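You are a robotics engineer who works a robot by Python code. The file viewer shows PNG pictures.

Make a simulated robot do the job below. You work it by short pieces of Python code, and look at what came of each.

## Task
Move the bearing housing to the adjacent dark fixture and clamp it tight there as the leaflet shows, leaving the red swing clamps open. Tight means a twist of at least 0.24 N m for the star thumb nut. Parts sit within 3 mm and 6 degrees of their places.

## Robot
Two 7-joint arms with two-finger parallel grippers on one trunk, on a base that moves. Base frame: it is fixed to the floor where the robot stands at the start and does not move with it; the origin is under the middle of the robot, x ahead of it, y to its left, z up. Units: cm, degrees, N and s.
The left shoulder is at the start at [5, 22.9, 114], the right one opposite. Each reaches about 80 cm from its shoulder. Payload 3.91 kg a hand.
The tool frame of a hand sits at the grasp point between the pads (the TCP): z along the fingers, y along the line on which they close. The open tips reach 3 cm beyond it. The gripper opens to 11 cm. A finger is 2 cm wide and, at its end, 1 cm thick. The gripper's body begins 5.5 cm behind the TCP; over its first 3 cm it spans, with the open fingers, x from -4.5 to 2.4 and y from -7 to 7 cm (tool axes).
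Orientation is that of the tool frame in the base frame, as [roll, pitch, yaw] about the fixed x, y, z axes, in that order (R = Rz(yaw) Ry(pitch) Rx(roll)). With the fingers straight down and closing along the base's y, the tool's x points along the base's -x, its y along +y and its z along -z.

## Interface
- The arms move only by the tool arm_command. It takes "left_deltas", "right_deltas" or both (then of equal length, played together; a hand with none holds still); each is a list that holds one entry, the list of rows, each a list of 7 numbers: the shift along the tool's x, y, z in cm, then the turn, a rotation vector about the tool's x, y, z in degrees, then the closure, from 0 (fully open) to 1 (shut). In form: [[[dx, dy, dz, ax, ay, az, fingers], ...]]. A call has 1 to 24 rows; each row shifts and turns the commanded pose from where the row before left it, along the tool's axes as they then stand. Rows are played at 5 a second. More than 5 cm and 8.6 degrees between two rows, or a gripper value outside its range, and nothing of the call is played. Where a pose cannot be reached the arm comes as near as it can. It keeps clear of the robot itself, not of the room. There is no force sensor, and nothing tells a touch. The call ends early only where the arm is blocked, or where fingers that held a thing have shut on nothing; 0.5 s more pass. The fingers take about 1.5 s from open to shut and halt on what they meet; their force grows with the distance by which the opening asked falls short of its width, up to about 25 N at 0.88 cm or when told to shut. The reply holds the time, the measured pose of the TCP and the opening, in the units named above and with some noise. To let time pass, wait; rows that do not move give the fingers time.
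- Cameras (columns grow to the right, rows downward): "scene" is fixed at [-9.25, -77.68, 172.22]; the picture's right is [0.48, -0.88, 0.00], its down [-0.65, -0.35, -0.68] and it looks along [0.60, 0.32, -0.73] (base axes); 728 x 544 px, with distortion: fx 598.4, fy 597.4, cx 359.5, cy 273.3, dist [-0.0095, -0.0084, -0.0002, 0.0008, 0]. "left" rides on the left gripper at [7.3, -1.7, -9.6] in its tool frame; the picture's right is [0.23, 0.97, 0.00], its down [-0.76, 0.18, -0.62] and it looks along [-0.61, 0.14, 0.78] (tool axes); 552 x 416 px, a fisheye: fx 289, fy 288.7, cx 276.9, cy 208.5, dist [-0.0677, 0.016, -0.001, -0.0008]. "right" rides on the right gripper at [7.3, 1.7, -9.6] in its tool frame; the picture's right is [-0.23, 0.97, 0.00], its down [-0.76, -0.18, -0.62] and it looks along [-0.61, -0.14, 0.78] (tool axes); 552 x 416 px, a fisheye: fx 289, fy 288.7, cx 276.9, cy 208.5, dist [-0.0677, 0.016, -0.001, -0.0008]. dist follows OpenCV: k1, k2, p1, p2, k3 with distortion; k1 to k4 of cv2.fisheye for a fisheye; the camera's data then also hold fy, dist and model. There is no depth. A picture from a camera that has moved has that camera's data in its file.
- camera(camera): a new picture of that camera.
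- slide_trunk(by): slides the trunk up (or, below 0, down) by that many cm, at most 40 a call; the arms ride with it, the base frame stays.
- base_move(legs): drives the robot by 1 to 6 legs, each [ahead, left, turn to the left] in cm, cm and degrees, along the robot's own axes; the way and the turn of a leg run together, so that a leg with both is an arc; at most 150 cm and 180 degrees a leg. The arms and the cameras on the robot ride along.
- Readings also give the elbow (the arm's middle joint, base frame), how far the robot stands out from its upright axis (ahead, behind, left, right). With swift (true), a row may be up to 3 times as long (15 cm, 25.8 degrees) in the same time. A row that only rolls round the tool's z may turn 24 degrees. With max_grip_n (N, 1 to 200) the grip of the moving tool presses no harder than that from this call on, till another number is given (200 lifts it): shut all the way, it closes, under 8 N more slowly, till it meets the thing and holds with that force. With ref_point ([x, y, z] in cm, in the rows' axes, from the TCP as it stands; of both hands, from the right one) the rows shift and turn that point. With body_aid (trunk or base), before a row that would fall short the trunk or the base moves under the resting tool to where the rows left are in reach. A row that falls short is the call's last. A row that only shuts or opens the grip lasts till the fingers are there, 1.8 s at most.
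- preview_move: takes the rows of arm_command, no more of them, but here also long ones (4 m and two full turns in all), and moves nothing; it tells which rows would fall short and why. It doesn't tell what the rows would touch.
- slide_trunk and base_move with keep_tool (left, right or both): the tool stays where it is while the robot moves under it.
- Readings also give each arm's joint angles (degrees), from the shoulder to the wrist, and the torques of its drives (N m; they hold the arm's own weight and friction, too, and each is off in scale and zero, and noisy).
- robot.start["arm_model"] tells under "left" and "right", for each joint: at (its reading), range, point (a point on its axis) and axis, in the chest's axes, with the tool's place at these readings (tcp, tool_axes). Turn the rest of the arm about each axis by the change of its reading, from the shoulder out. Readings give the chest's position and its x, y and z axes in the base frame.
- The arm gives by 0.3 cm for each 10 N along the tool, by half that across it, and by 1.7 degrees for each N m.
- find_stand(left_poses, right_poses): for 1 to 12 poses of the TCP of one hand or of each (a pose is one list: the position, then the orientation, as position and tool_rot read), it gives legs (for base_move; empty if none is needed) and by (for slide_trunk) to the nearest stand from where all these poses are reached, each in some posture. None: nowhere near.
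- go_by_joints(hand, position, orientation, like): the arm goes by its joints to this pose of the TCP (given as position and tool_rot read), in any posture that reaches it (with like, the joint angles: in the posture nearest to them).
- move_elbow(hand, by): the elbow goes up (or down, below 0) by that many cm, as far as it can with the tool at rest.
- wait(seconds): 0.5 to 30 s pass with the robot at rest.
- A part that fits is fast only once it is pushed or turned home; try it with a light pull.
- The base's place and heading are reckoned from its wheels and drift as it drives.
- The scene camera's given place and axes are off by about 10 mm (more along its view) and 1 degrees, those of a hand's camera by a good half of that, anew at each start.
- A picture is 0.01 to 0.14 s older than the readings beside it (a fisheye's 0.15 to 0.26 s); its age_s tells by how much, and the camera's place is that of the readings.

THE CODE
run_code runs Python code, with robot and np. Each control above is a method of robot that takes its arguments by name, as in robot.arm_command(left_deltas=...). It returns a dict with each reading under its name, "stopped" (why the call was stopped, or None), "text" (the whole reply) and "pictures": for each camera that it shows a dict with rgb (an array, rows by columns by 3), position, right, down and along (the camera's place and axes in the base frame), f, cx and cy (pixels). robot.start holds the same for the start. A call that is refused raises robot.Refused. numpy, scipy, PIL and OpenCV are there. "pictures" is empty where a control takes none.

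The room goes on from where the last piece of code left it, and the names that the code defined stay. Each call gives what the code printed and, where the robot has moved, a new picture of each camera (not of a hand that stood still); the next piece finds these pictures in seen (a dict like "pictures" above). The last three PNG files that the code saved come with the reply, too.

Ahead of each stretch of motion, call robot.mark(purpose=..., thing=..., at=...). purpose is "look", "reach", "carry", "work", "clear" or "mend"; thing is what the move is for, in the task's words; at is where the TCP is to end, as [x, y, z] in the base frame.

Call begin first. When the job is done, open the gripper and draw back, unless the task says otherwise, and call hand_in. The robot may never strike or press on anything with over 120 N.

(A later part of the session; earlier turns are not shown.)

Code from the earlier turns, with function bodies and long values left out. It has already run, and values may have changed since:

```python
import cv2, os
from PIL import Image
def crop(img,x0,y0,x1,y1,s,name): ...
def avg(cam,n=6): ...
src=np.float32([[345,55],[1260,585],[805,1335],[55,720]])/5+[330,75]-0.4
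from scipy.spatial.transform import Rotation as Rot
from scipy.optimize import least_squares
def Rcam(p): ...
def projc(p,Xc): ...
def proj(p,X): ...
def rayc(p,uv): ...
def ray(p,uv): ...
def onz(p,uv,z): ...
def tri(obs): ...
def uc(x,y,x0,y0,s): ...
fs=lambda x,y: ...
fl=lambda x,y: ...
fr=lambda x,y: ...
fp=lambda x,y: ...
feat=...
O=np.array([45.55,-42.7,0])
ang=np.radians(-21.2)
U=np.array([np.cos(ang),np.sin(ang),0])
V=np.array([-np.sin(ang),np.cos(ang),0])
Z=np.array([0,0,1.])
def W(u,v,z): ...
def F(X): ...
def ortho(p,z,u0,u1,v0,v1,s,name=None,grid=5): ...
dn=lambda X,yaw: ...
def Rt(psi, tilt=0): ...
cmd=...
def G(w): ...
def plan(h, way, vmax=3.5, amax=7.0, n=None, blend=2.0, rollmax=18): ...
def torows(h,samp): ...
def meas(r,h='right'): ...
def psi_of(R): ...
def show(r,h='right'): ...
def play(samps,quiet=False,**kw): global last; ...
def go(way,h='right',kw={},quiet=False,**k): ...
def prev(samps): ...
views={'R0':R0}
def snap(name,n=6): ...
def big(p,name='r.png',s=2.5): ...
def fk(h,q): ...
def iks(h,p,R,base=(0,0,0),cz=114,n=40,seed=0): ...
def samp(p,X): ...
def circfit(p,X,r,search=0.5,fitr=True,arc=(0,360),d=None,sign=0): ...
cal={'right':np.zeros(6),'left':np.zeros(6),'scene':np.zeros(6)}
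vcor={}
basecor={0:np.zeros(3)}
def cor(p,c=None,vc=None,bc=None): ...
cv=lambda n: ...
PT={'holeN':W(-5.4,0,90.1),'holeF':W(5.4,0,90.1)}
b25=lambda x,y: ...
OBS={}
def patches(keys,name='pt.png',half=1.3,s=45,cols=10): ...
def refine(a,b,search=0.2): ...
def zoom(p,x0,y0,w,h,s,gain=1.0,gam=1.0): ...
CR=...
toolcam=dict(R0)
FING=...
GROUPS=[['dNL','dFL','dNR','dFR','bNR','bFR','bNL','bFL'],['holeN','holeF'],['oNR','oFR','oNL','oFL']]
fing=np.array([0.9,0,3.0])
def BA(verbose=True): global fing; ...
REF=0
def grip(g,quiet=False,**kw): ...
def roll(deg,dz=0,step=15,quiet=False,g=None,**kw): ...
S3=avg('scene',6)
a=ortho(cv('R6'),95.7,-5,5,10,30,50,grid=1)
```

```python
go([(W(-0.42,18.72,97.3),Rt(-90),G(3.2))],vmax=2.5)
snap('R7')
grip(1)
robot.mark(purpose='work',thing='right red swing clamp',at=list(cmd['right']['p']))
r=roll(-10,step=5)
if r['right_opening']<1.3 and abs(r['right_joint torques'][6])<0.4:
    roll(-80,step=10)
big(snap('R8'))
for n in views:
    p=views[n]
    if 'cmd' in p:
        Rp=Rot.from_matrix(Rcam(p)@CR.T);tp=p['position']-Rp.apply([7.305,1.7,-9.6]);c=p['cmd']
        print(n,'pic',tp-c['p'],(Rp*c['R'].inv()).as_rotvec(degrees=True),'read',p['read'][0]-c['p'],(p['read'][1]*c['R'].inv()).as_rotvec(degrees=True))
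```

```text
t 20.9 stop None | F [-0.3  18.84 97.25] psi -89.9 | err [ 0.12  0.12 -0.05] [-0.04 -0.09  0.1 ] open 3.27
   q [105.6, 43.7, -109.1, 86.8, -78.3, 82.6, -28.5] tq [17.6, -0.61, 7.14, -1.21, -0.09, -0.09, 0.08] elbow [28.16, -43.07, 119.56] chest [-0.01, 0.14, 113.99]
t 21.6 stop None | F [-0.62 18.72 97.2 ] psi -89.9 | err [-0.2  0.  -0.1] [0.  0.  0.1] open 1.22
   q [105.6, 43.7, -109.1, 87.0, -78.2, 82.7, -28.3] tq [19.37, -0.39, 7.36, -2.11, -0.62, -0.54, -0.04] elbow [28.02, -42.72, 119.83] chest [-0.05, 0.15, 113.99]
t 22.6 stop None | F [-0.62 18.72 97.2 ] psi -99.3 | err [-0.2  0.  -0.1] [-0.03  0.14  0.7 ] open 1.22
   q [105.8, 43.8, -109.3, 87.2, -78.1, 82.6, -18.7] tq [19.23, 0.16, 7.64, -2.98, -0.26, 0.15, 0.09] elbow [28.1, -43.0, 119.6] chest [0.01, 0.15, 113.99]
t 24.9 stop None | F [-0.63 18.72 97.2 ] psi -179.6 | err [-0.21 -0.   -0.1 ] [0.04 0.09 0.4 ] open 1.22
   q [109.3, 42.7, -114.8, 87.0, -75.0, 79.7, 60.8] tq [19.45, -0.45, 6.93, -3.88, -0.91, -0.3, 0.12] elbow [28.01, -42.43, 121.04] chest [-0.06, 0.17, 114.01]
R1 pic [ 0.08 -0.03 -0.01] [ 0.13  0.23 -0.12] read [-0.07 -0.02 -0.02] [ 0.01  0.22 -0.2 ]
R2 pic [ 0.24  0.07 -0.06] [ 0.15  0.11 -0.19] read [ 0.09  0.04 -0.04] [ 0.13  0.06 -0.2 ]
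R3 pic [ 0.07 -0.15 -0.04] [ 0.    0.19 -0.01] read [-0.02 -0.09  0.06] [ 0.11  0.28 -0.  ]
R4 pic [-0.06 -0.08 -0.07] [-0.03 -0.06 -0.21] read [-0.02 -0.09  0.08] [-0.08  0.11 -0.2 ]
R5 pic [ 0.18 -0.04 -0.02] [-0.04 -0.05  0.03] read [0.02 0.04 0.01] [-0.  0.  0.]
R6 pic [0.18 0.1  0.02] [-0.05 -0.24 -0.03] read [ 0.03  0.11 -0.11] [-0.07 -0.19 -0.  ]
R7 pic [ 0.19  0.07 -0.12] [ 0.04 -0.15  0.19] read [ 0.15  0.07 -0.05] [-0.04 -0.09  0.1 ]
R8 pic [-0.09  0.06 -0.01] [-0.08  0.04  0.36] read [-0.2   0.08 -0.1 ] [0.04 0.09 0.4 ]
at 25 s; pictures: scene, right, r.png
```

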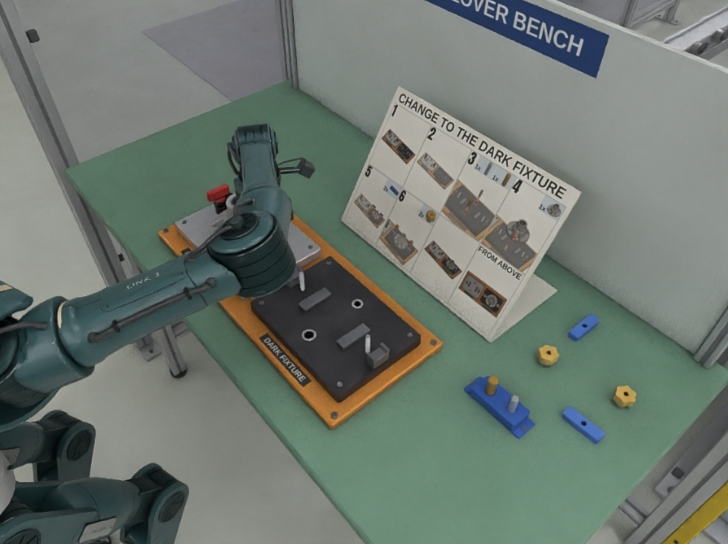

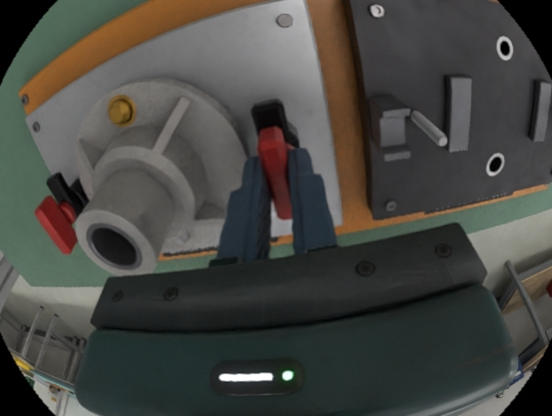

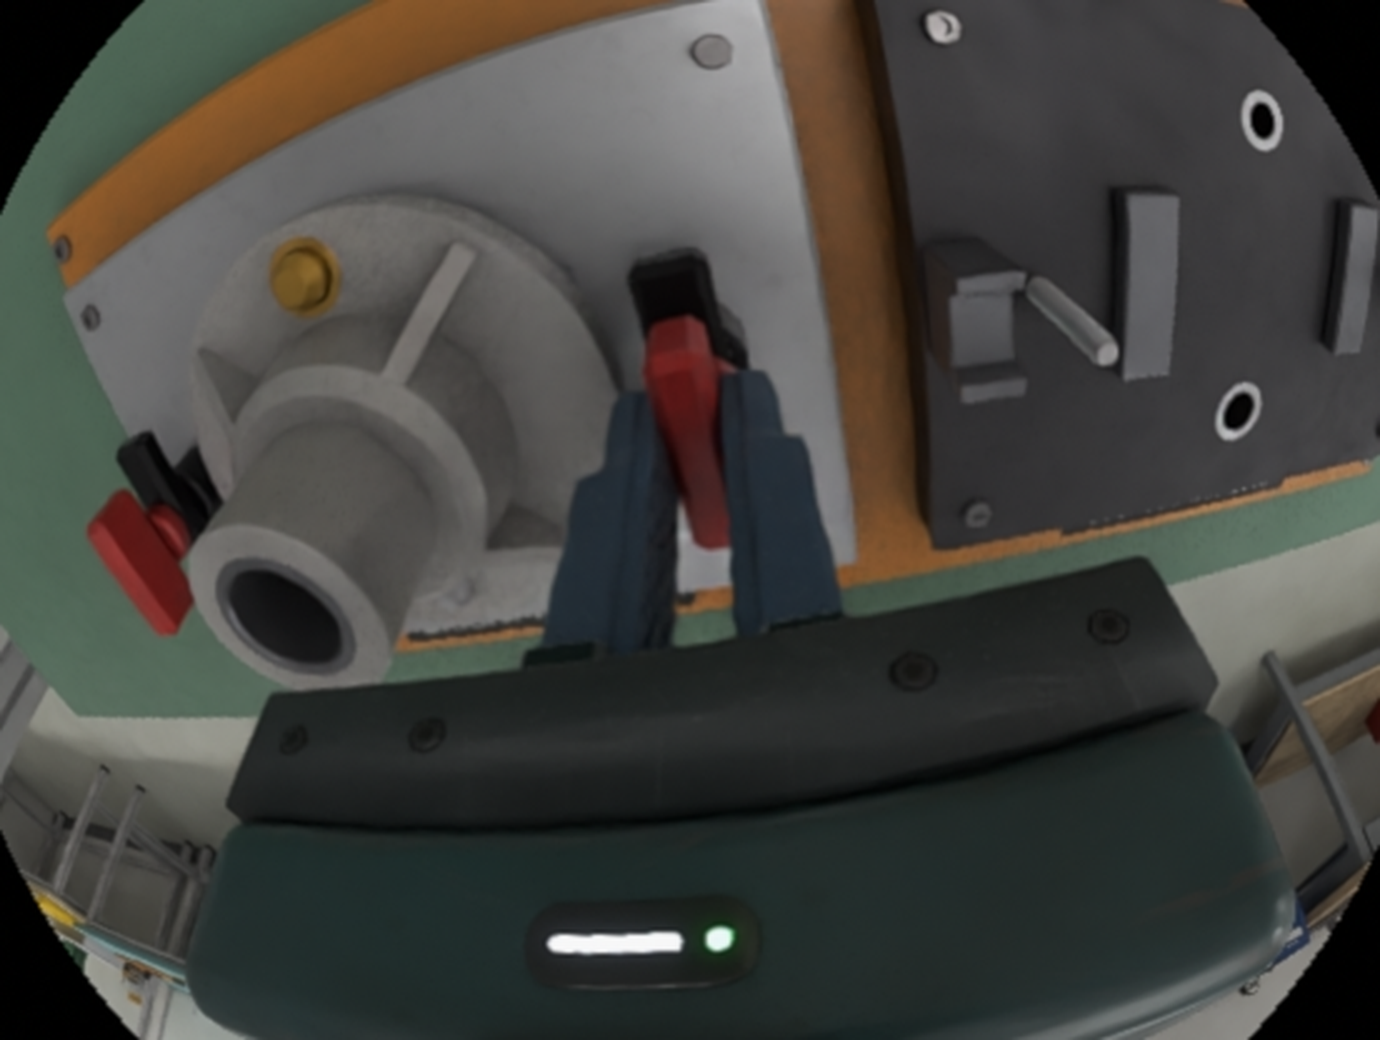

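```python
def reg():
    for n in views: views[n].setdefault('cam','right');views[n].setdefault('stand',STAND);views[n]['name']=n
STAND=0;reg()
for k,xy in dict(bNR=(506,382),bFR=(915,300),dFL=(925,433)).items(): OBS[('R6',k)]=b25(*xy)
for k,xy in dict(bFR=(712,51),dFL=(942,27),dNL=(977,514),holeF=(1262,120),holeN=(1238,411),bFL=(91,318),oFL=(63,249)).items(): OBS[('R8',k)]=b25(*xy)
for k in ['holeF','holeN']: print(refine('R8',k))
BA()
s=cv('S0')
for z in [50,55,60,65,70,75,80,85,90]: print(z,onz(s,(18,541),z),onz(s,(12,475),z))
for n in ['R2','R6']:
    q=cv(n)
ims=[]
for n in ['R2','R6','R4']:
    q=cv(n);ys=np.arange(-35,35,1/6);zs=np.arange(120,0,-1/6);YY,ZZ=np.meshgrid(ys,zs)
    uv=proj(q,np.c_[np.full(YY.size,4.),YY.ravel(),ZZ.ravel()]).astype(np.float32)
    im=cv2.remap(q['rgb'],uv[:,0].reshape(YY.shape),uv[:,1].reshape(YY.shape),cv2.INTER_CUBIC);im=np.clip(im*1.6,0,255).astype(np.uint8)
    for z in range(10,120,10): cv2.line(im,(0,(120-z)*6),(420,(120-z)*6),(255,255,0));cv2.putText(im,str(z),(0,(120-z)*6),0,.4,(255,255,255))
    for y in range(-30,31,10): cv2.line(im,((y+35)*6,0),((y+35)*6,720),(255,255,0))
    ims.append(im)
Image.fromarray(np.hstack(ims)).save('body.png')
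```

```text
(np.float64(1.0347656401911225), np.float64(8.665308952331543))
(np.float64(1.2400804930540619), np.float64(8.045130729675293))
S0 rms 0.14 vc None []
L0 rms 0.22 vc [-0.   -0.    0.01  0.01  0.01 -0.  ] []
R0 rms 0.27 vc [-0.02  0.03 -0.01  0.01  0.02  0.01] []
R1 rms 0.27 vc [ 0.02  0.04 -0.03  0.01  0.    0.21] []
R2 rms 0.42 vc [-0.07 -0.07  0.05 -0.03  0.06  0.05] []
R4 rms 0.48 vc [ 0.06 -0.07 -0.02 -0.03 -0.05 -0.18] [('bFL', array([-0.03,  1.  ]))]
R5 rms 0.32 vc [-0.04  0.07 -0.01  0.07 -0.01 -0.29] [('dNL', array([-0.03, -0.98]))]
R6 rms 0.32 vc [ 0.08  0.02  0.03  0.01 -0.02  0.05] []
R8 rms 0.20 vc [-0.01 -0.04 -0.01  0.03 -0.04  0.04] []
fingers [-0.94 -0.16  0.78 -0.72 -0.36  0.58 -0.72  0.24 -0.83  0.3  -0.24  0.33 -0.11  0.05] [0.93 0.1  3.02]
right [-0.18  0.27 -1.06  0.31  0.04 -0.04] [0.03 0.04 0.09 0.09 0.07 0.09]
left [-0.01  0.26 -0.39  0.47  0.33  0.36] [0.15 0.18 0.15 0.19 0.18 0.13]
scene [ 0.05  0.92 -0.98  0.14 -0.22 -0.28] [0.36 0.36 0.27 0.18 0.18 0.14]
base {} {}
holeN [-5.86 -0.26 89.9 ] [0.05 0.05 0.09]
holeF [ 4.97 -0.26 89.9 ] [0.06 0.05 0.09]
dNL [-8.15 10.92 90.03] [0.04 0.04 0.08]
dFL [ 7.23 10.93 90.03] [0.04 0.04 0.08]
dNR [ -8.08 -11.43  90.02] [0.07 0.07 0.08]
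dFR [  7.3  -11.43  90.02] [0.08 0.07 0.08]
bNR [-8.15 16.68 90.01] [0.04 0.04 0.08]
bFR [ 7.23 16.7  90.01] [0.04 0.04 0.08]
bNL [-8.2  39.07 90.02] [0.04 0.04 0.08]
bFL [ 7.19 39.12 90.01] [0.04 0.05 0.08]
oNR [-11.48 -14.18  87.72] [0.08 0.08 0.09]
oFR [ 10.7  -14.12  87.72] [0.1  0.08 0.09]
oNL [-11.57  41.78  87.73] [0.05 0.05 0.09]
oFL [10.6  41.85 87.72] [0.05 0.05 0.09]
50 [-6.91  0.7  50.  ] [ 1.93 12.97 50.  ]
55 [-7.05 -2.53 55.  ] [ 1.43  9.24 55.  ]
60 [-7.19 -5.76 60.  ] [ 0.92  5.51 60.  ]
65 [-7.33 -8.99 65.  ] [ 0.42  1.77 65.  ]
70 [ -7.48 -12.23  70.  ] [-0.09 -1.96 70.  ]
75 [ -7.62 -15.46  75.  ] [-0.59 -5.69 75.  ]
80 [ -7.76 -18.69  80.  ] [-1.1  -9.43 80.  ]
85 [ -7.91 -21.92  85.  ] [ -1.6  -13.16  85.  ]
90 [ -8.05 -25.15  90.  ] [ -2.1  -16.89  90.  ]
at 25 s; pictures: body.png
```

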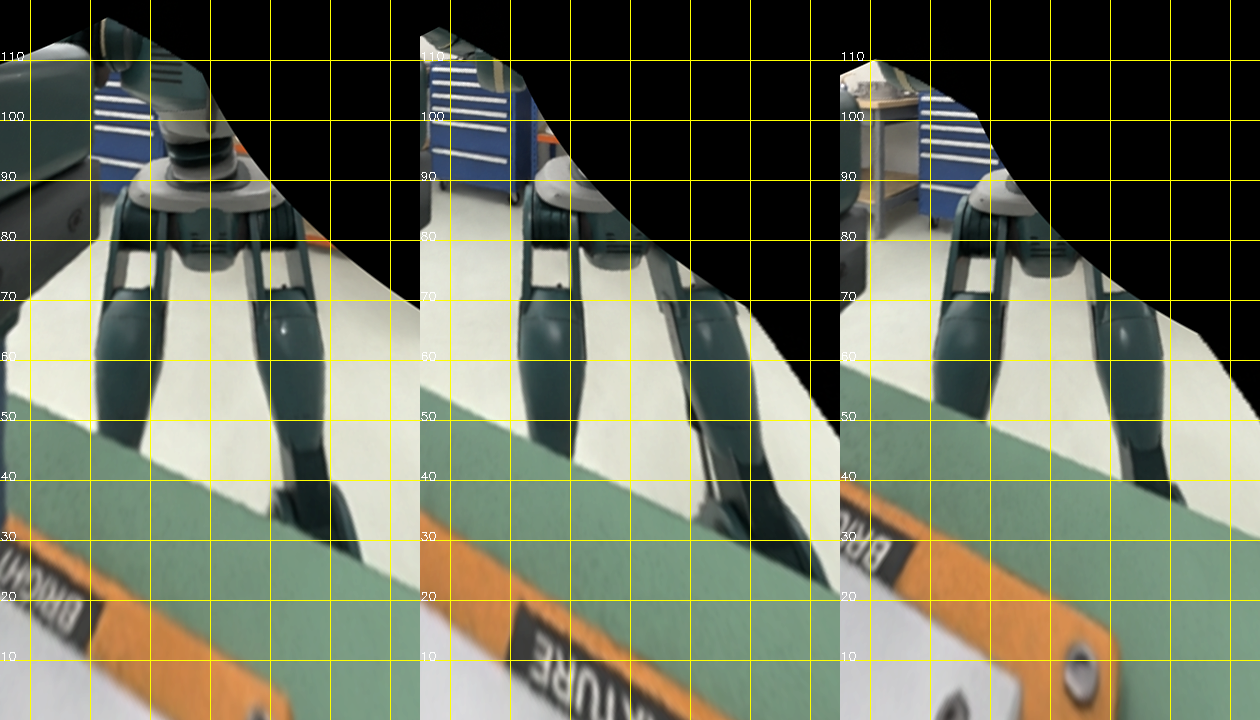

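```python
intr=np.zeros(4);ISD=np.array([1.,2,2,1.])
_cor=cor
def cor(p,c=None,vc=None,bc=None,it=None):
    q=_cor(p,c,vc,bc);it=intr if it is None else it
    if p['cam']=='right':
        q.update(f=p['f']*(1+it[0]/100),fy=p['fy']*(1+it[0]/100),cx=p['cx']+it[1],cy=p['cy']+it[2],dist=p['dist']+np.array([it[3]/100,0,0,0]))
    return q
CT=np.array([7.305,1.7,-9.6]);toolcam['position']=CT
def BA(verbose=True):
    global fing,intr
    pn=list(PT);vn=sorted({a for a,b in OBS if views[a]['cam']!='scene'});sn=sorted({views[a]['stand'] for a,b in OBS}-{REF});cn=['right','left','scene']
    byv={}
    for (a,b),uv in OBS.items(): byv.setdefault(a,[]).append((pn.index(b),uv))
    x0=np.r_[np.concatenate([cal[c] for c in cn]),np.concatenate([PT[n] for n in pn]),np.concatenate([vcor.get(n,np.zeros(6)) for n in vn]),np.zeros(3*len(sn)),intr,fing]
    P0=np.array([PT[n] for n in pn]);ix=lambda l:[pn.index(n) for n in l]
    def un(x):
        i=18+3*len(pn);j=i+6*len(vn)
        return dict(zip(cn,x[:18].reshape(3,6))),x[18:i].reshape(-1,3),dict(zip(vn,x[i:j].reshape(-1,6))),dict(zip(sn,x[j:-7].reshape(-1,3)))
    def f(x,rep=False):
        c,X,vc,bc=un(x);r=[];it=x[-7:-3]
        for a,l in byv.items():
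            p=views[a];q=cor(p,c[p['cam']],vc.get(a,np.zeros(6)),bc.get(p['stand'],np.zeros(3)),it)
            e=proj(q,X[[i for i,_ in l]])-np.array([u for _,u in l]);r.append(e.ravel()/0.3)
            if rep: print(a,'rms %.2f'%np.sqrt((e**2).mean()),'vc',vc.get(a),[(pn[l[i][0]],e[i]) for i in range(len(l)) if np.abs(e[i]).max()>0.8])
        q=cor(toolcam,c['right'],np.zeros(6),np.zeros(3),it);fa,fb,fz=x[-3:]
        e=proj(q,np.array([[sx*fa,sy*(w/2+fb),fz] for (sx,sy,w),_ in FING]))-np.array([u for _,u in FING]);r.append(e.ravel()/0.6)
        if rep: print('fingers',e.ravel(),x[-3:],'intr',it)
        r.append([fb/0.1,(fz-3)/0.05]);r.append(it/ISD)
        for g in GROUPS: z=X[ix(g),2];r.append((z-z.mean())/0.015)
        r.append((X[ix(['dNL','dFL','dNR','dFR'])].mean(0)-X[ix(['holeN','holeF'])].mean(0))[:2]/0.02)
        for k in 'dbo': r.append((X[ix([k+'NL',k+'FR'])].sum(0)-X[ix([k+'NR',k+'FL'])].sum(0))/0.02)
        r+= [c['right']/np.array([.4,.4,.6,.4,.4,.4]),c['left']/0.4,c['scene']/0.9,(X-P0).ravel()/30]+[v/np.r_[[.07]*3,[.12]*3] for v in vc.values()]+[b/3 for b in bc.values()]
        return np.concatenate(r)
    s=least_squares(f,x0,loss='soft_l1',f_scale=2,max_nfev=25)
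    c,X,vc,bc=un(s.x);cal.update(c);vcor.update(vc);basecor.clear();basecor.update(bc);PT.update(zip(pn,X));fing=s.x[-3:];intr=s.x[-7:-3]
    sdv=np.sqrt(np.diag(np.linalg.inv(s.jac.T@s.jac)));sd=un(sdv)
    if verbose: f(s.x,True)
    print('cost',s.cost,'intr sd',sdv[-7:-3])
    for k in cn: print(k,cal[k],sd[0][k])
    print('base',bc,sd[3])
    print('; '.join('%s %s'%(n,F(PT[n])) for n in pn),sd[1][0])
BA()
for b in [(2,-40,30),(3,-38,25),(2,-38,30)]:
    Rb=Rot.from_euler('z',b[2],degrees=True);sh=np.array([b[0],b[1],0])+Rb.apply([5,-22.9,114]);print(b,F([b[0],b[1],0]),F(sh))
    print({n:round(float(np.linalg.norm(X+19*Z-sh)),1) for n,X in dict(housing=W(-.5,27.9,98),housUp=W(-.5,27.9,107),strap2=W(35.5,-28.2,88.5),nut2=W(28,-41.3,89),holeN=W(-5.8,0,95),studR=W(-.4,-9.3,97)).items()})
```

```text
S0 rms 0.12 vc None []
L0 rms 0.23 vc [ 0.   -0.    0.01  0.03  0.04 -0.01] []
R0 rms 0.24 vc [-0.01  0.03 -0.    0.1  -0.   -0.03] []
R1 rms 0.19 vc [ 0.01  0.03 -0.05  0.01 -0.    0.26] []
R2 rms 0.27 vc [-0.04 -0.05  0.04 -0.05  0.11  0.14] []
R4 rms 0.19 vc [ 0.05 -0.06 -0.04 -0.05 -0.12 -0.42] []
R5 rms 0.24 vc [-0.06  0.03  0.    0.07 -0.03 -0.29] []
R6 rms 0.18 vc [ 0.05  0.06  0.04  0.07 -0.01  0.15] []
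R8 rms 0.13 vc [ 0.   -0.03 -0.01  0.06 -0.15  0.09] []
fingers [-0.75 -0.02  0.98 -0.62 -0.    0.43 -0.32  0.08 -0.47  0.26  0.12  0.25 -0.04 -0.06] [0.93 0.09 3.01] intr [0.01 1.3  2.21 0.23]
cost 52.71934159824555 intr sd [0.31 1.11 1.05 0.22]
right [-0.09  0.34 -1.    0.03  0.17  0.02] [0.03 0.05 0.12 0.19 0.25 0.11]
left [-0.06  0.24 -0.26  0.44  0.28  0.44] [0.17 0.2  0.17 0.22 0.2  0.18]
scene [-0.03  1.01 -0.76  0.15 -0.2  -0.16] [0.38 0.37 0.35 0.19 0.19 0.16]
base {} {}
holeN [-5.87 -0.21 89.78]; holeF [ 4.94 -0.23 89.78]; dNL [-8.14 10.95 89.97]; dFL [ 7.21 10.93 89.97]; dNR [ -8.13 -11.38  89.96]; dFR [  7.23 -11.4   89.96]; bNR [-8.14 16.7  89.96]; bFR [ 7.22 16.7  89.96]; bNL [-8.15 39.06 89.96]; bFL [ 7.22 39.08 89.96]; oNR [-11.54 -14.12  87.69]; oFR [ 10.58 -14.12  87.69]; oNL [-11.51  41.79  87.69]; oFL [10.61 41.8  87.69] [0.08 0.08 0.11]
(2, -40, 30) [-41.58 -13.23   0.  ] [-20.6  -23.68 114.  ]
{'housing': 55.4, 'housUp': 56.6, 'strap2': 56.7, 'nut2': 52.0, 'holeN': 27.9, 'studR': 24.9}
(3, -38, 25) [-41.37 -11.01   0.  ] [-21.38 -23.25 114.  ]
{'housing': 55.3, 'housUp': 56.5, 'strap2': 57.5, 'nut2': 52.9, 'holeN': 28.0, 'studR': 25.3}
(2, -38, 30) [-42.3  -11.37   0.  ] [-21.32 -21.82 114.  ]
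{'housing': 54.0, 'housUp': 55.2, 'strap2': 57.5, 'nut2': 53.4, 'holeN': 26.8, 'studR': 24.5}
at 25 s; pictures: none, as the robot has not moved
```

```python
ISD=np.array([.3,.7,.7,.2])
robot.mark(purpose='clear',thing='right red swing clamp',at=list(W(-0.45,17,108)))
grip(G(3.8))
go([(W(-0.45,18.7,102),None,None),(W(-1.5,16,108),Rt(-160),G(4.5))])
snap('R9');reg()
robot.mark(purpose='reach',thing='brass locating pin',at=[46.2,-71.5,92])
last=robot.base_move(legs=[[-5.3,-38.0,25]]);print(last['text']);STAND=1
p,R=meas(last);cmd['right'].update(p=p,R=R)
p,R=meas(last,'left');cmd['left'].update(p=p,R=R)
big(snap('R10'));reg();big(views['R9'],'r9.png')
```

```text
t 25.6 stop None | F [-0.42 18.69 97.37] psi -179.8 | err [ 0.   -0.03  0.07] [-0.06  0.13  0.2 ] open 3.78
   q [109.2, 42.6, -114.7, 86.6, -75.0, 79.8, 60.6] tq [17.58, -1.74, 6.87, -1.77, -0.06, 0.0, 0.03] elbow [28.04, -42.61, 120.98] chest [-0.01, 0.14, 114.01]
t 27.6 stop None | F [ -1.59  15.97 108.08] psi -159.9 | err [-0.09 -0.03  0.08] [ 0.1 -0.2  0.1] open 4.61
   q [118.6, 46.8, -108.2, 87.2, -71.0, 94.1, 39.1] tq [17.08, -2.82, 6.91, -2.15, -0.05, 0.09, 0.08] elbow [25.01, -43.94, 124.39] chest [-0.01, 0.14, 114.01]
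clock: 31.4
left_position: [22.99, -2.27, 118.06]
left_tool_rot: [180.0, -0.1, -155.0]
left_opening: 11.0
left_joint angles: [129.3, 56.3, -89.6, 115.0, -54.8, 109.5, -114.9]
left_joint torques: [8.78, -2.56, 4.43, -4.12, -0.03, 0.01, -0.1]
left_elbow: [0.61, 14.31, 126.26]
right_position: [59.43, -40.75, 108.18]
right_tool_rot: [-179.9, 0.0, 23.9]
right_opening: 4.61
right_joint angles: [118.6, 46.7, -108.2, 87.2, -71.0, 94.1, 39.2]
right_joint torques: [16.66, -2.45, 6.95, -1.95, -0.09, 0.0, 0.09]
right_elbow: [44.03, -66.36, 124.09]
trunk travel left (down, up): [-36.0, 14.3]
robot x, y, heading: [2.86, -37.17, 24.5]
stands out: [59.9, 29.5, 53.7, 51.1]
chest position: [2.79, -36.9, 113.96]
chest axes: [[0.9074, 0.4203, -0.0002], [-0.4203, 0.9074, -0.0004], [0.0001, 0.0004, 1.0]]
at 31 s; pictures: scene, right, left, r.png, r9.png
```

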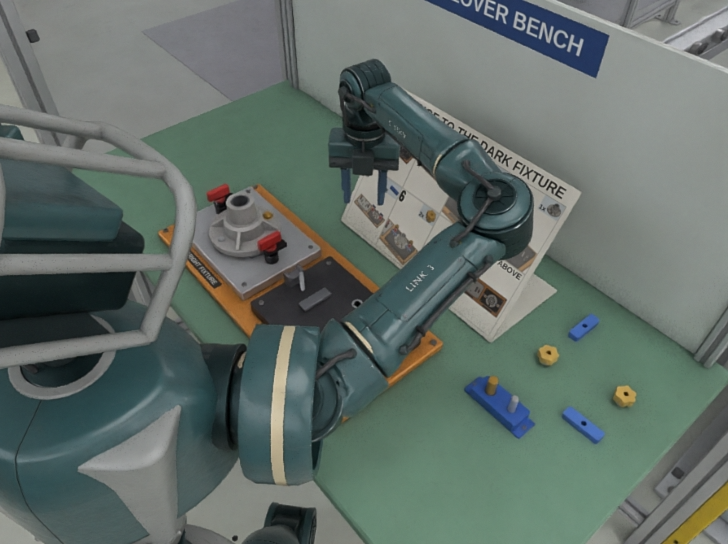

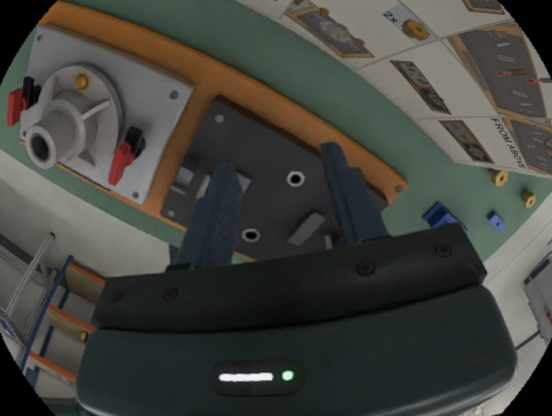

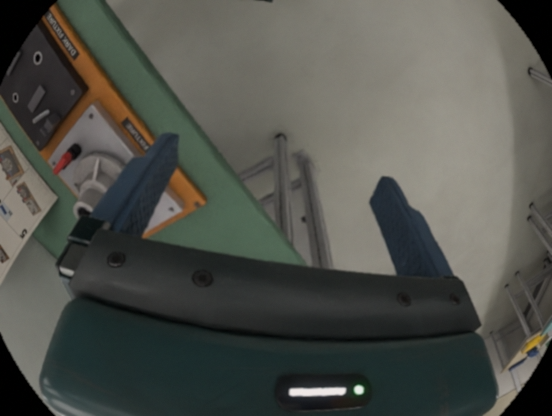

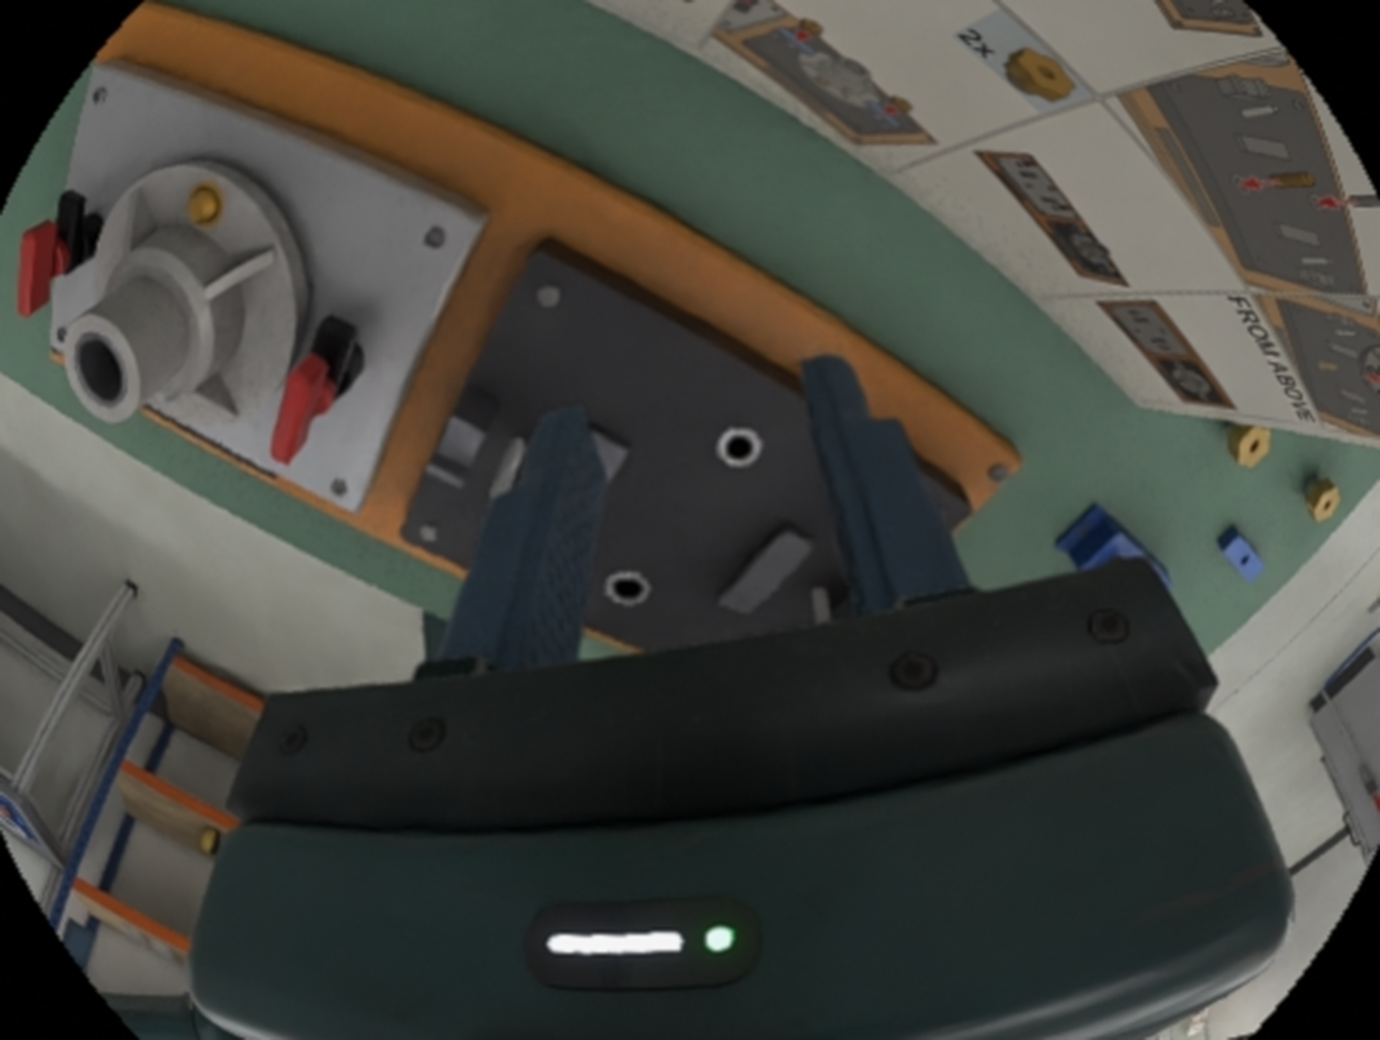

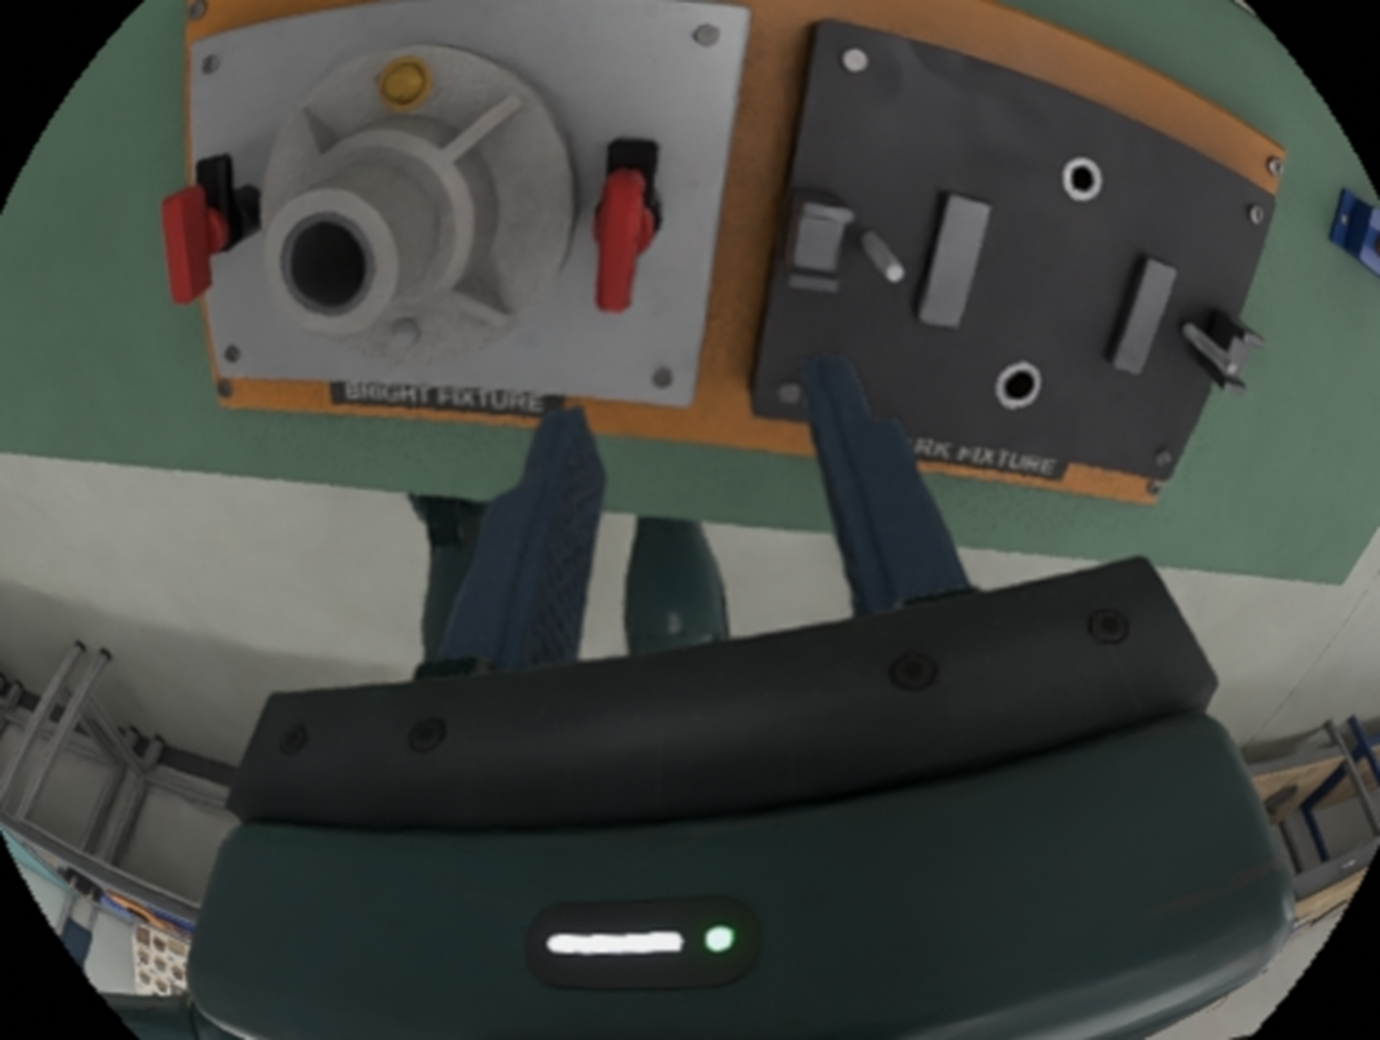

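```python
p9,R9=views['R9']['read'];c9=views['R9']['cmd'];p10,R10=meas(last);D=R10*R9.inv()
cmd['right'].update(p=p10+D.apply(c9['p']-p9),R=D*c9['R'])
for k,xy in dict(bFR=(706,34),bFL=(210,64),bNL=(232,353),bNR=(662,377),oNL=(224,388),dFL=(855,60),dNL=(790,393),holeF=(1082,179),holeN=(1018,385),dFR=(1256,214),dNR=(1163,458),oFR=(1274,167)).items(): OBS[('R9',k)]=b25(*xy)
for k,xy in dict(bFR=(435,237),bFL=(99,95),bNR=(338,486),dFL=(548,296),dNL=(428,533),holeF=(738,447),holeN=(627,588),oFR=(997,472)).items(): OBS[('R10',k)]=b25(*xy)
for n in ['R9','R10']:
    for k in ['holeF','holeN']: print(refine(n,k))
REF=1;BA()
def reframe():
    global O,ang,U,V
    O=np.mean([PT[k] for k in ['dNL','dFL','dNR','dFR','holeN','holeF']],0)*[1,1,0]
    d=np.mean([PT[k] for k in ['bNL','bFL']],0)-np.mean([PT[k] for k in ['dNR','dFR']],0)
    ang=np.arctan2(d[1],d[0])-np.pi/2;U=np.array([np.cos(ang),np.sin(ang),0]);V=np.array([-np.sin(ang),np.cos(ang),0]);print(O,np.degrees(ang))
reframe()
for k in ['brass','steel','strap1','nut2','studLtop','studRtop']:
    ob=[(cv(p['name']),uv) for p,uv in feat[k]]
    if k=='strap1': ob.append((cv('R10'),b25(1244,560)))
    if k=='nut2': ob.append((cv('R10'),b25(1326,504)))
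    if k=='studLtop': ob+=[(cv('R9'),b25(894,272)),(cv('R8'),b25(1107,355))]
    X,e=tri(ob);print(k,F(X),e)
X,e=tri([(cv('S0'),fp(543,313)),(cv('R10'),b25(1254,446))]);print('nut1',F(X),e)
# leaflet plane from the scene view
s=cv('S0');A=onz(s,src[3],85.7);B=onz(s,src[2],85.7);ex=(B-A)/np.linalg.norm(B-A)
r=ray(s,src[0]);TL=s['position']+r*((A-s['position'])@ex)/(r@ex);print(F(A),F(B),F(TL))
def leafview(q,name,s=35):
    Wd=np.linalg.norm(B-A);Hh=np.linalg.norm(TL-A);ey=(TL-A)/Hh
    XX,YY=np.meshgrid(np.arange(0,Wd,1/s),np.arange(Hh,0,-1/s));uv=proj(q,A+XX.reshape(-1,1)*ex+YY.reshape(-1,1)*ey).astype(np.float32)
    im=cv2.remap(q['rgb'],uv[:,0].reshape(XX.shape),uv[:,1].reshape(XX.shape),cv2.INTER_LANCZOS4);Image.fromarray(np.clip(im*1.5,0,255).astype(np.uint8)).save(name)
leafview(cv('R10'),'leaf.png');leafview(cv('R6'),'leaf2.png')
```

```text
(np.float64(1.0308580756442778), np.float64(8.74917221069336))
(np.float64(1.240578012827148), np.float64(7.729946613311768))
(np.float64(1.0446705507729184), np.float64(7.337522983551025))
(np.float64(1.2581152913563574), np.float64(5.7794189453125))
S0 rms 0.11 vc None []
L0 rms 0.25 vc [ 0.   -0.    0.01  0.03  0.05 -0.01] []
R0 rms 0.26 vc [-0.01  0.05 -0.01  0.11  0.   -0.03] []
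R1 rms 0.21 vc [ 0.01  0.05 -0.05  0.02  0.    0.25] []
R2 rms 0.26 vc [-0.04 -0.05  0.03 -0.04  0.11  0.1 ] []
R4 rms 0.22 vc [ 0.05 -0.06 -0.04 -0.05 -0.13 -0.47] []
R5 rms 0.24 vc [-0.05  0.02  0.    0.14 -0.06 -0.35] []
R6 rms 0.17 vc [ 0.06  0.08  0.04  0.08 -0.02  0.13] []
R8 rms 0.12 vc [ 0.02  0.   -0.02  0.07 -0.08  0.07] []
R9 rms 0.18 vc [-0.04 -0.09 -0.02  0.05 -0.01  0.15] []
R10 rms 0.24 vc [ 0.   -0.    0.06  0.01 -0.02  0.  ] []
fingers [-0.81 -0.12  0.9  -0.71 -0.04  0.5  -0.37  0.15 -0.52  0.25  0.06  0.25 -0.06  0.  ] [0.93 0.09 3.01] intr [ 0.09  0.81  0.79 -0.04]
cost 68.6492735429583 intr sd [0.19 0.63 0.6  0.11]
right [-0.1   0.32 -1.01  0.23  0.09 -0.03] [0.03 0.04 0.1  0.13 0.16 0.1 ]
left [-0.05  0.32 -0.24  0.49  0.28  0.44] [0.16 0.2  0.16 0.22 0.2  0.18]
scene [ 0.06  0.93 -0.62  0.15 -0.26 -0.16] [0.36 0.34 0.31 0.18 0.18 0.15]
base {0: array([-0.32,  0.28, -0.39])} {0: array([0.11, 0.12, 0.16])}
holeN [-6.27  0.02 89.86]; holeF [ 4.54 -0.08 89.86]; dNL [-8.47 11.19 90.04]; dFL [ 6.86 11.08 90.04]; dNR [ -8.58 -11.14  90.03]; dFR [  6.75 -11.24  90.03]; bNR [-8.41 16.93 90.02]; bFR [ 6.92 16.83 90.02]; bNL [-8.27 39.27 90.02]; bFL [ 7.05 39.19 90.02]; oNR [-12.   -13.82  87.77]; oFR [ 10.07 -13.97  87.77]; oNL [-11.6   42.03  87.77]; oFL [10.46 41.87 87.77] [0.11 0.12 0.1 ]
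[ 44.74 -42.41   0.  ] -21.548165849924402
brass [ 10.97 -26.86  91.1 ] [array([-0.1,  0.2]), array([0. , 0.2])]
steel [ 10.98 -31.22  90.99] [array([-0.3,  0.5]), array([0. , 0.4])]
strap1 [ 18.37 -40.01  86.93] [array([-0.1, -0.2]), array([-0.4,  0.2]), array([-0.3, -0.3])]
nut2 [ 27.08 -41.49  88.18] [array([-0.4,  0.4]), array([-0.4,  0.7]), array([-0.5, -0.4])]
studLtop [ 0.    9.17 94.16] [array([-0.4,  0.5]), array([-0.6, -0.3]), array([0.4, 0.6]), array([-0.2, -0.3]), array([-0.7, -0.8])]
studRtop [-0.02 -9.07 94.24] [array([-0.2, -0.3]), array([ 0.4, -0.2]), array([-0.5,  0.3])]
nut1 [ 24.1  -28.39  88.38] [array([ 0.4, -0.3]), array([-0.4,  0.1])]
[20.25 23.19 85.7 ] [ 20.05 -19.52  85.7 ] [ 35.52  23.12 111.62]
at 31 s; pictures: leaf.png, leaf2.png
```

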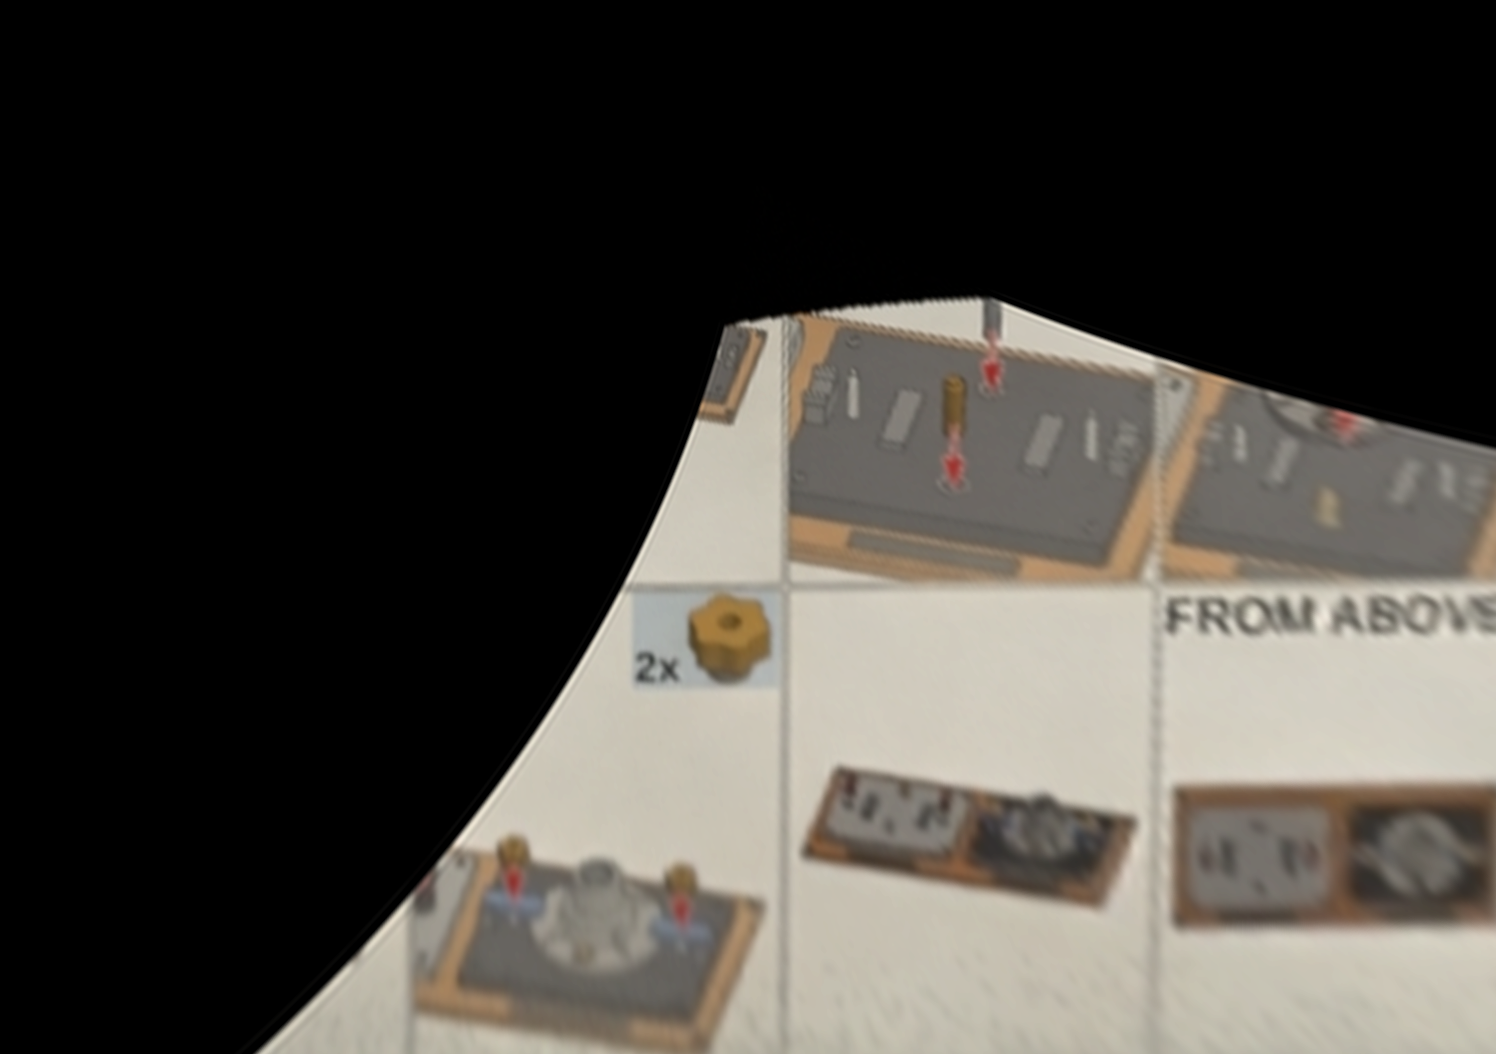

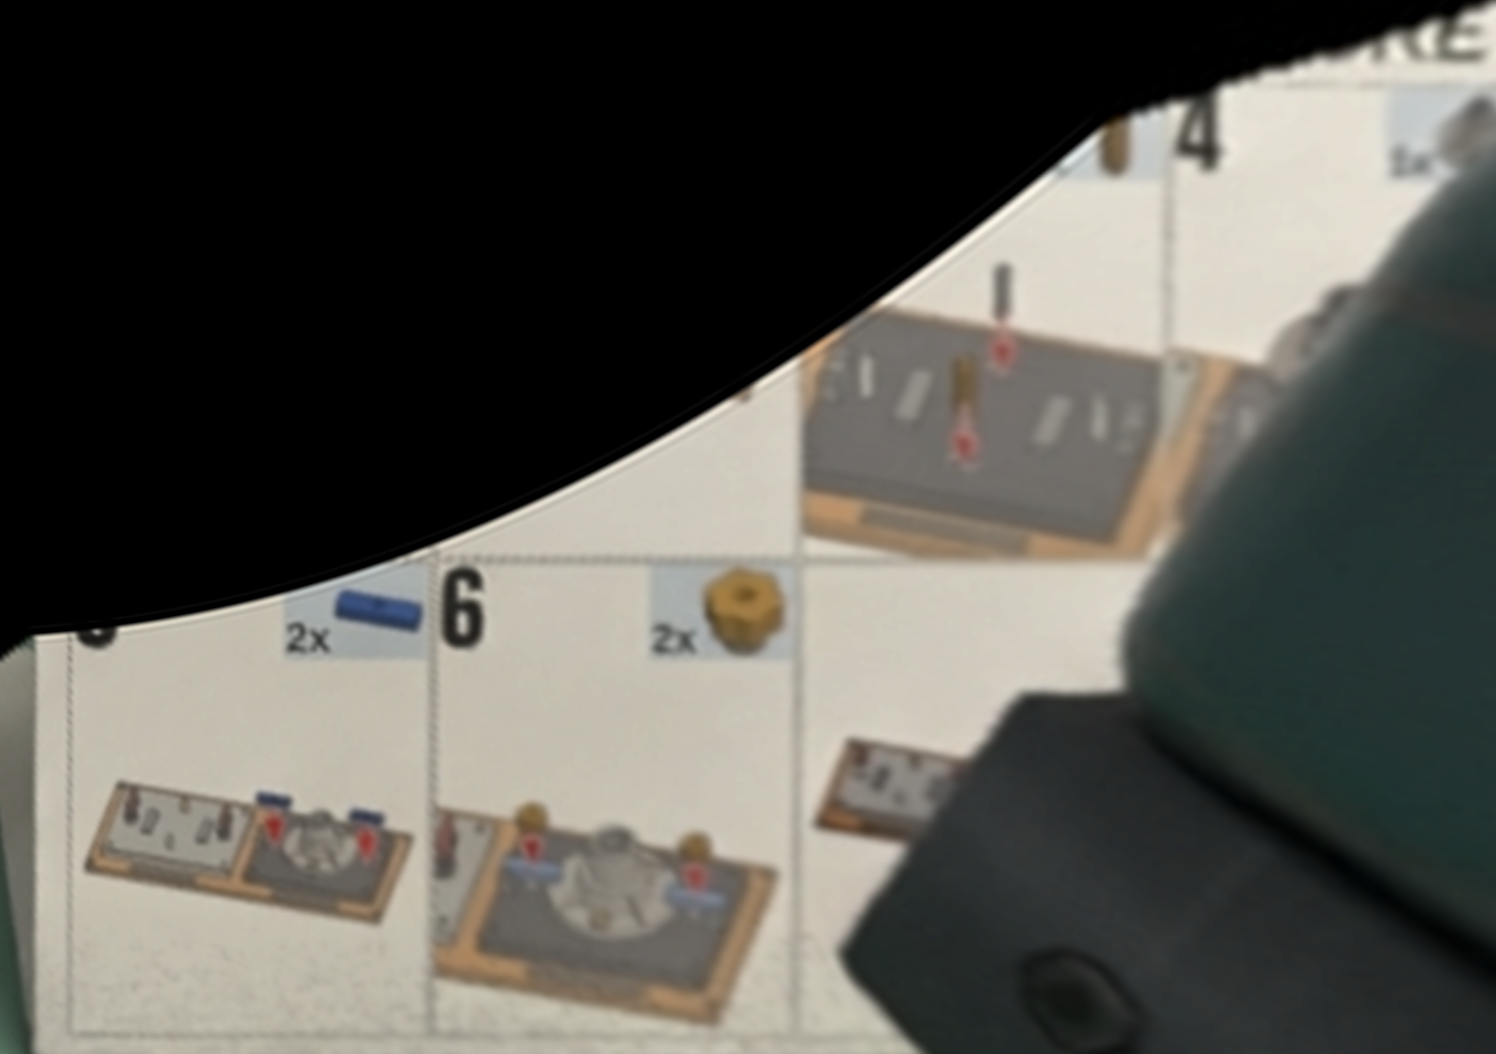

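```python
sr=plan('right',[(W(9,-18,105),Rt(-100),None),(W(10.97,-26.86,98),Rt(-90),G(4))],vmax=4.5)
prev({'right':sr});play({'right':sr})
big(snap('R11'));reg()
a=ortho(cv('R11'),91.1,7,15,-35,-22,60,grid=1);b=ortho(cv('S0'),91.1,7,15,-35,-22,60,grid=1);Image.fromarray(np.vstack([a,b])).save('o.png')
```

```text
every row is in reach
t 34.1 stop None | F [ 10.85 -26.88  97.97] psi -90.0 | err [-0.12 -0.02 -0.03] [ 0.02 -0.22  0.05] open 4.01
   q [105.0, 114.5, -93.4, 123.9, -89.5, 101.7, -34.1] tq [2.16, -3.14, 6.77, 0.21, 0.0, 0.06, 0.06] elbow [19.44, -86.38, 110.99] chest [2.77, -36.93, 113.65]
at 34 s; pictures: scene, right, r.png, o.png
```

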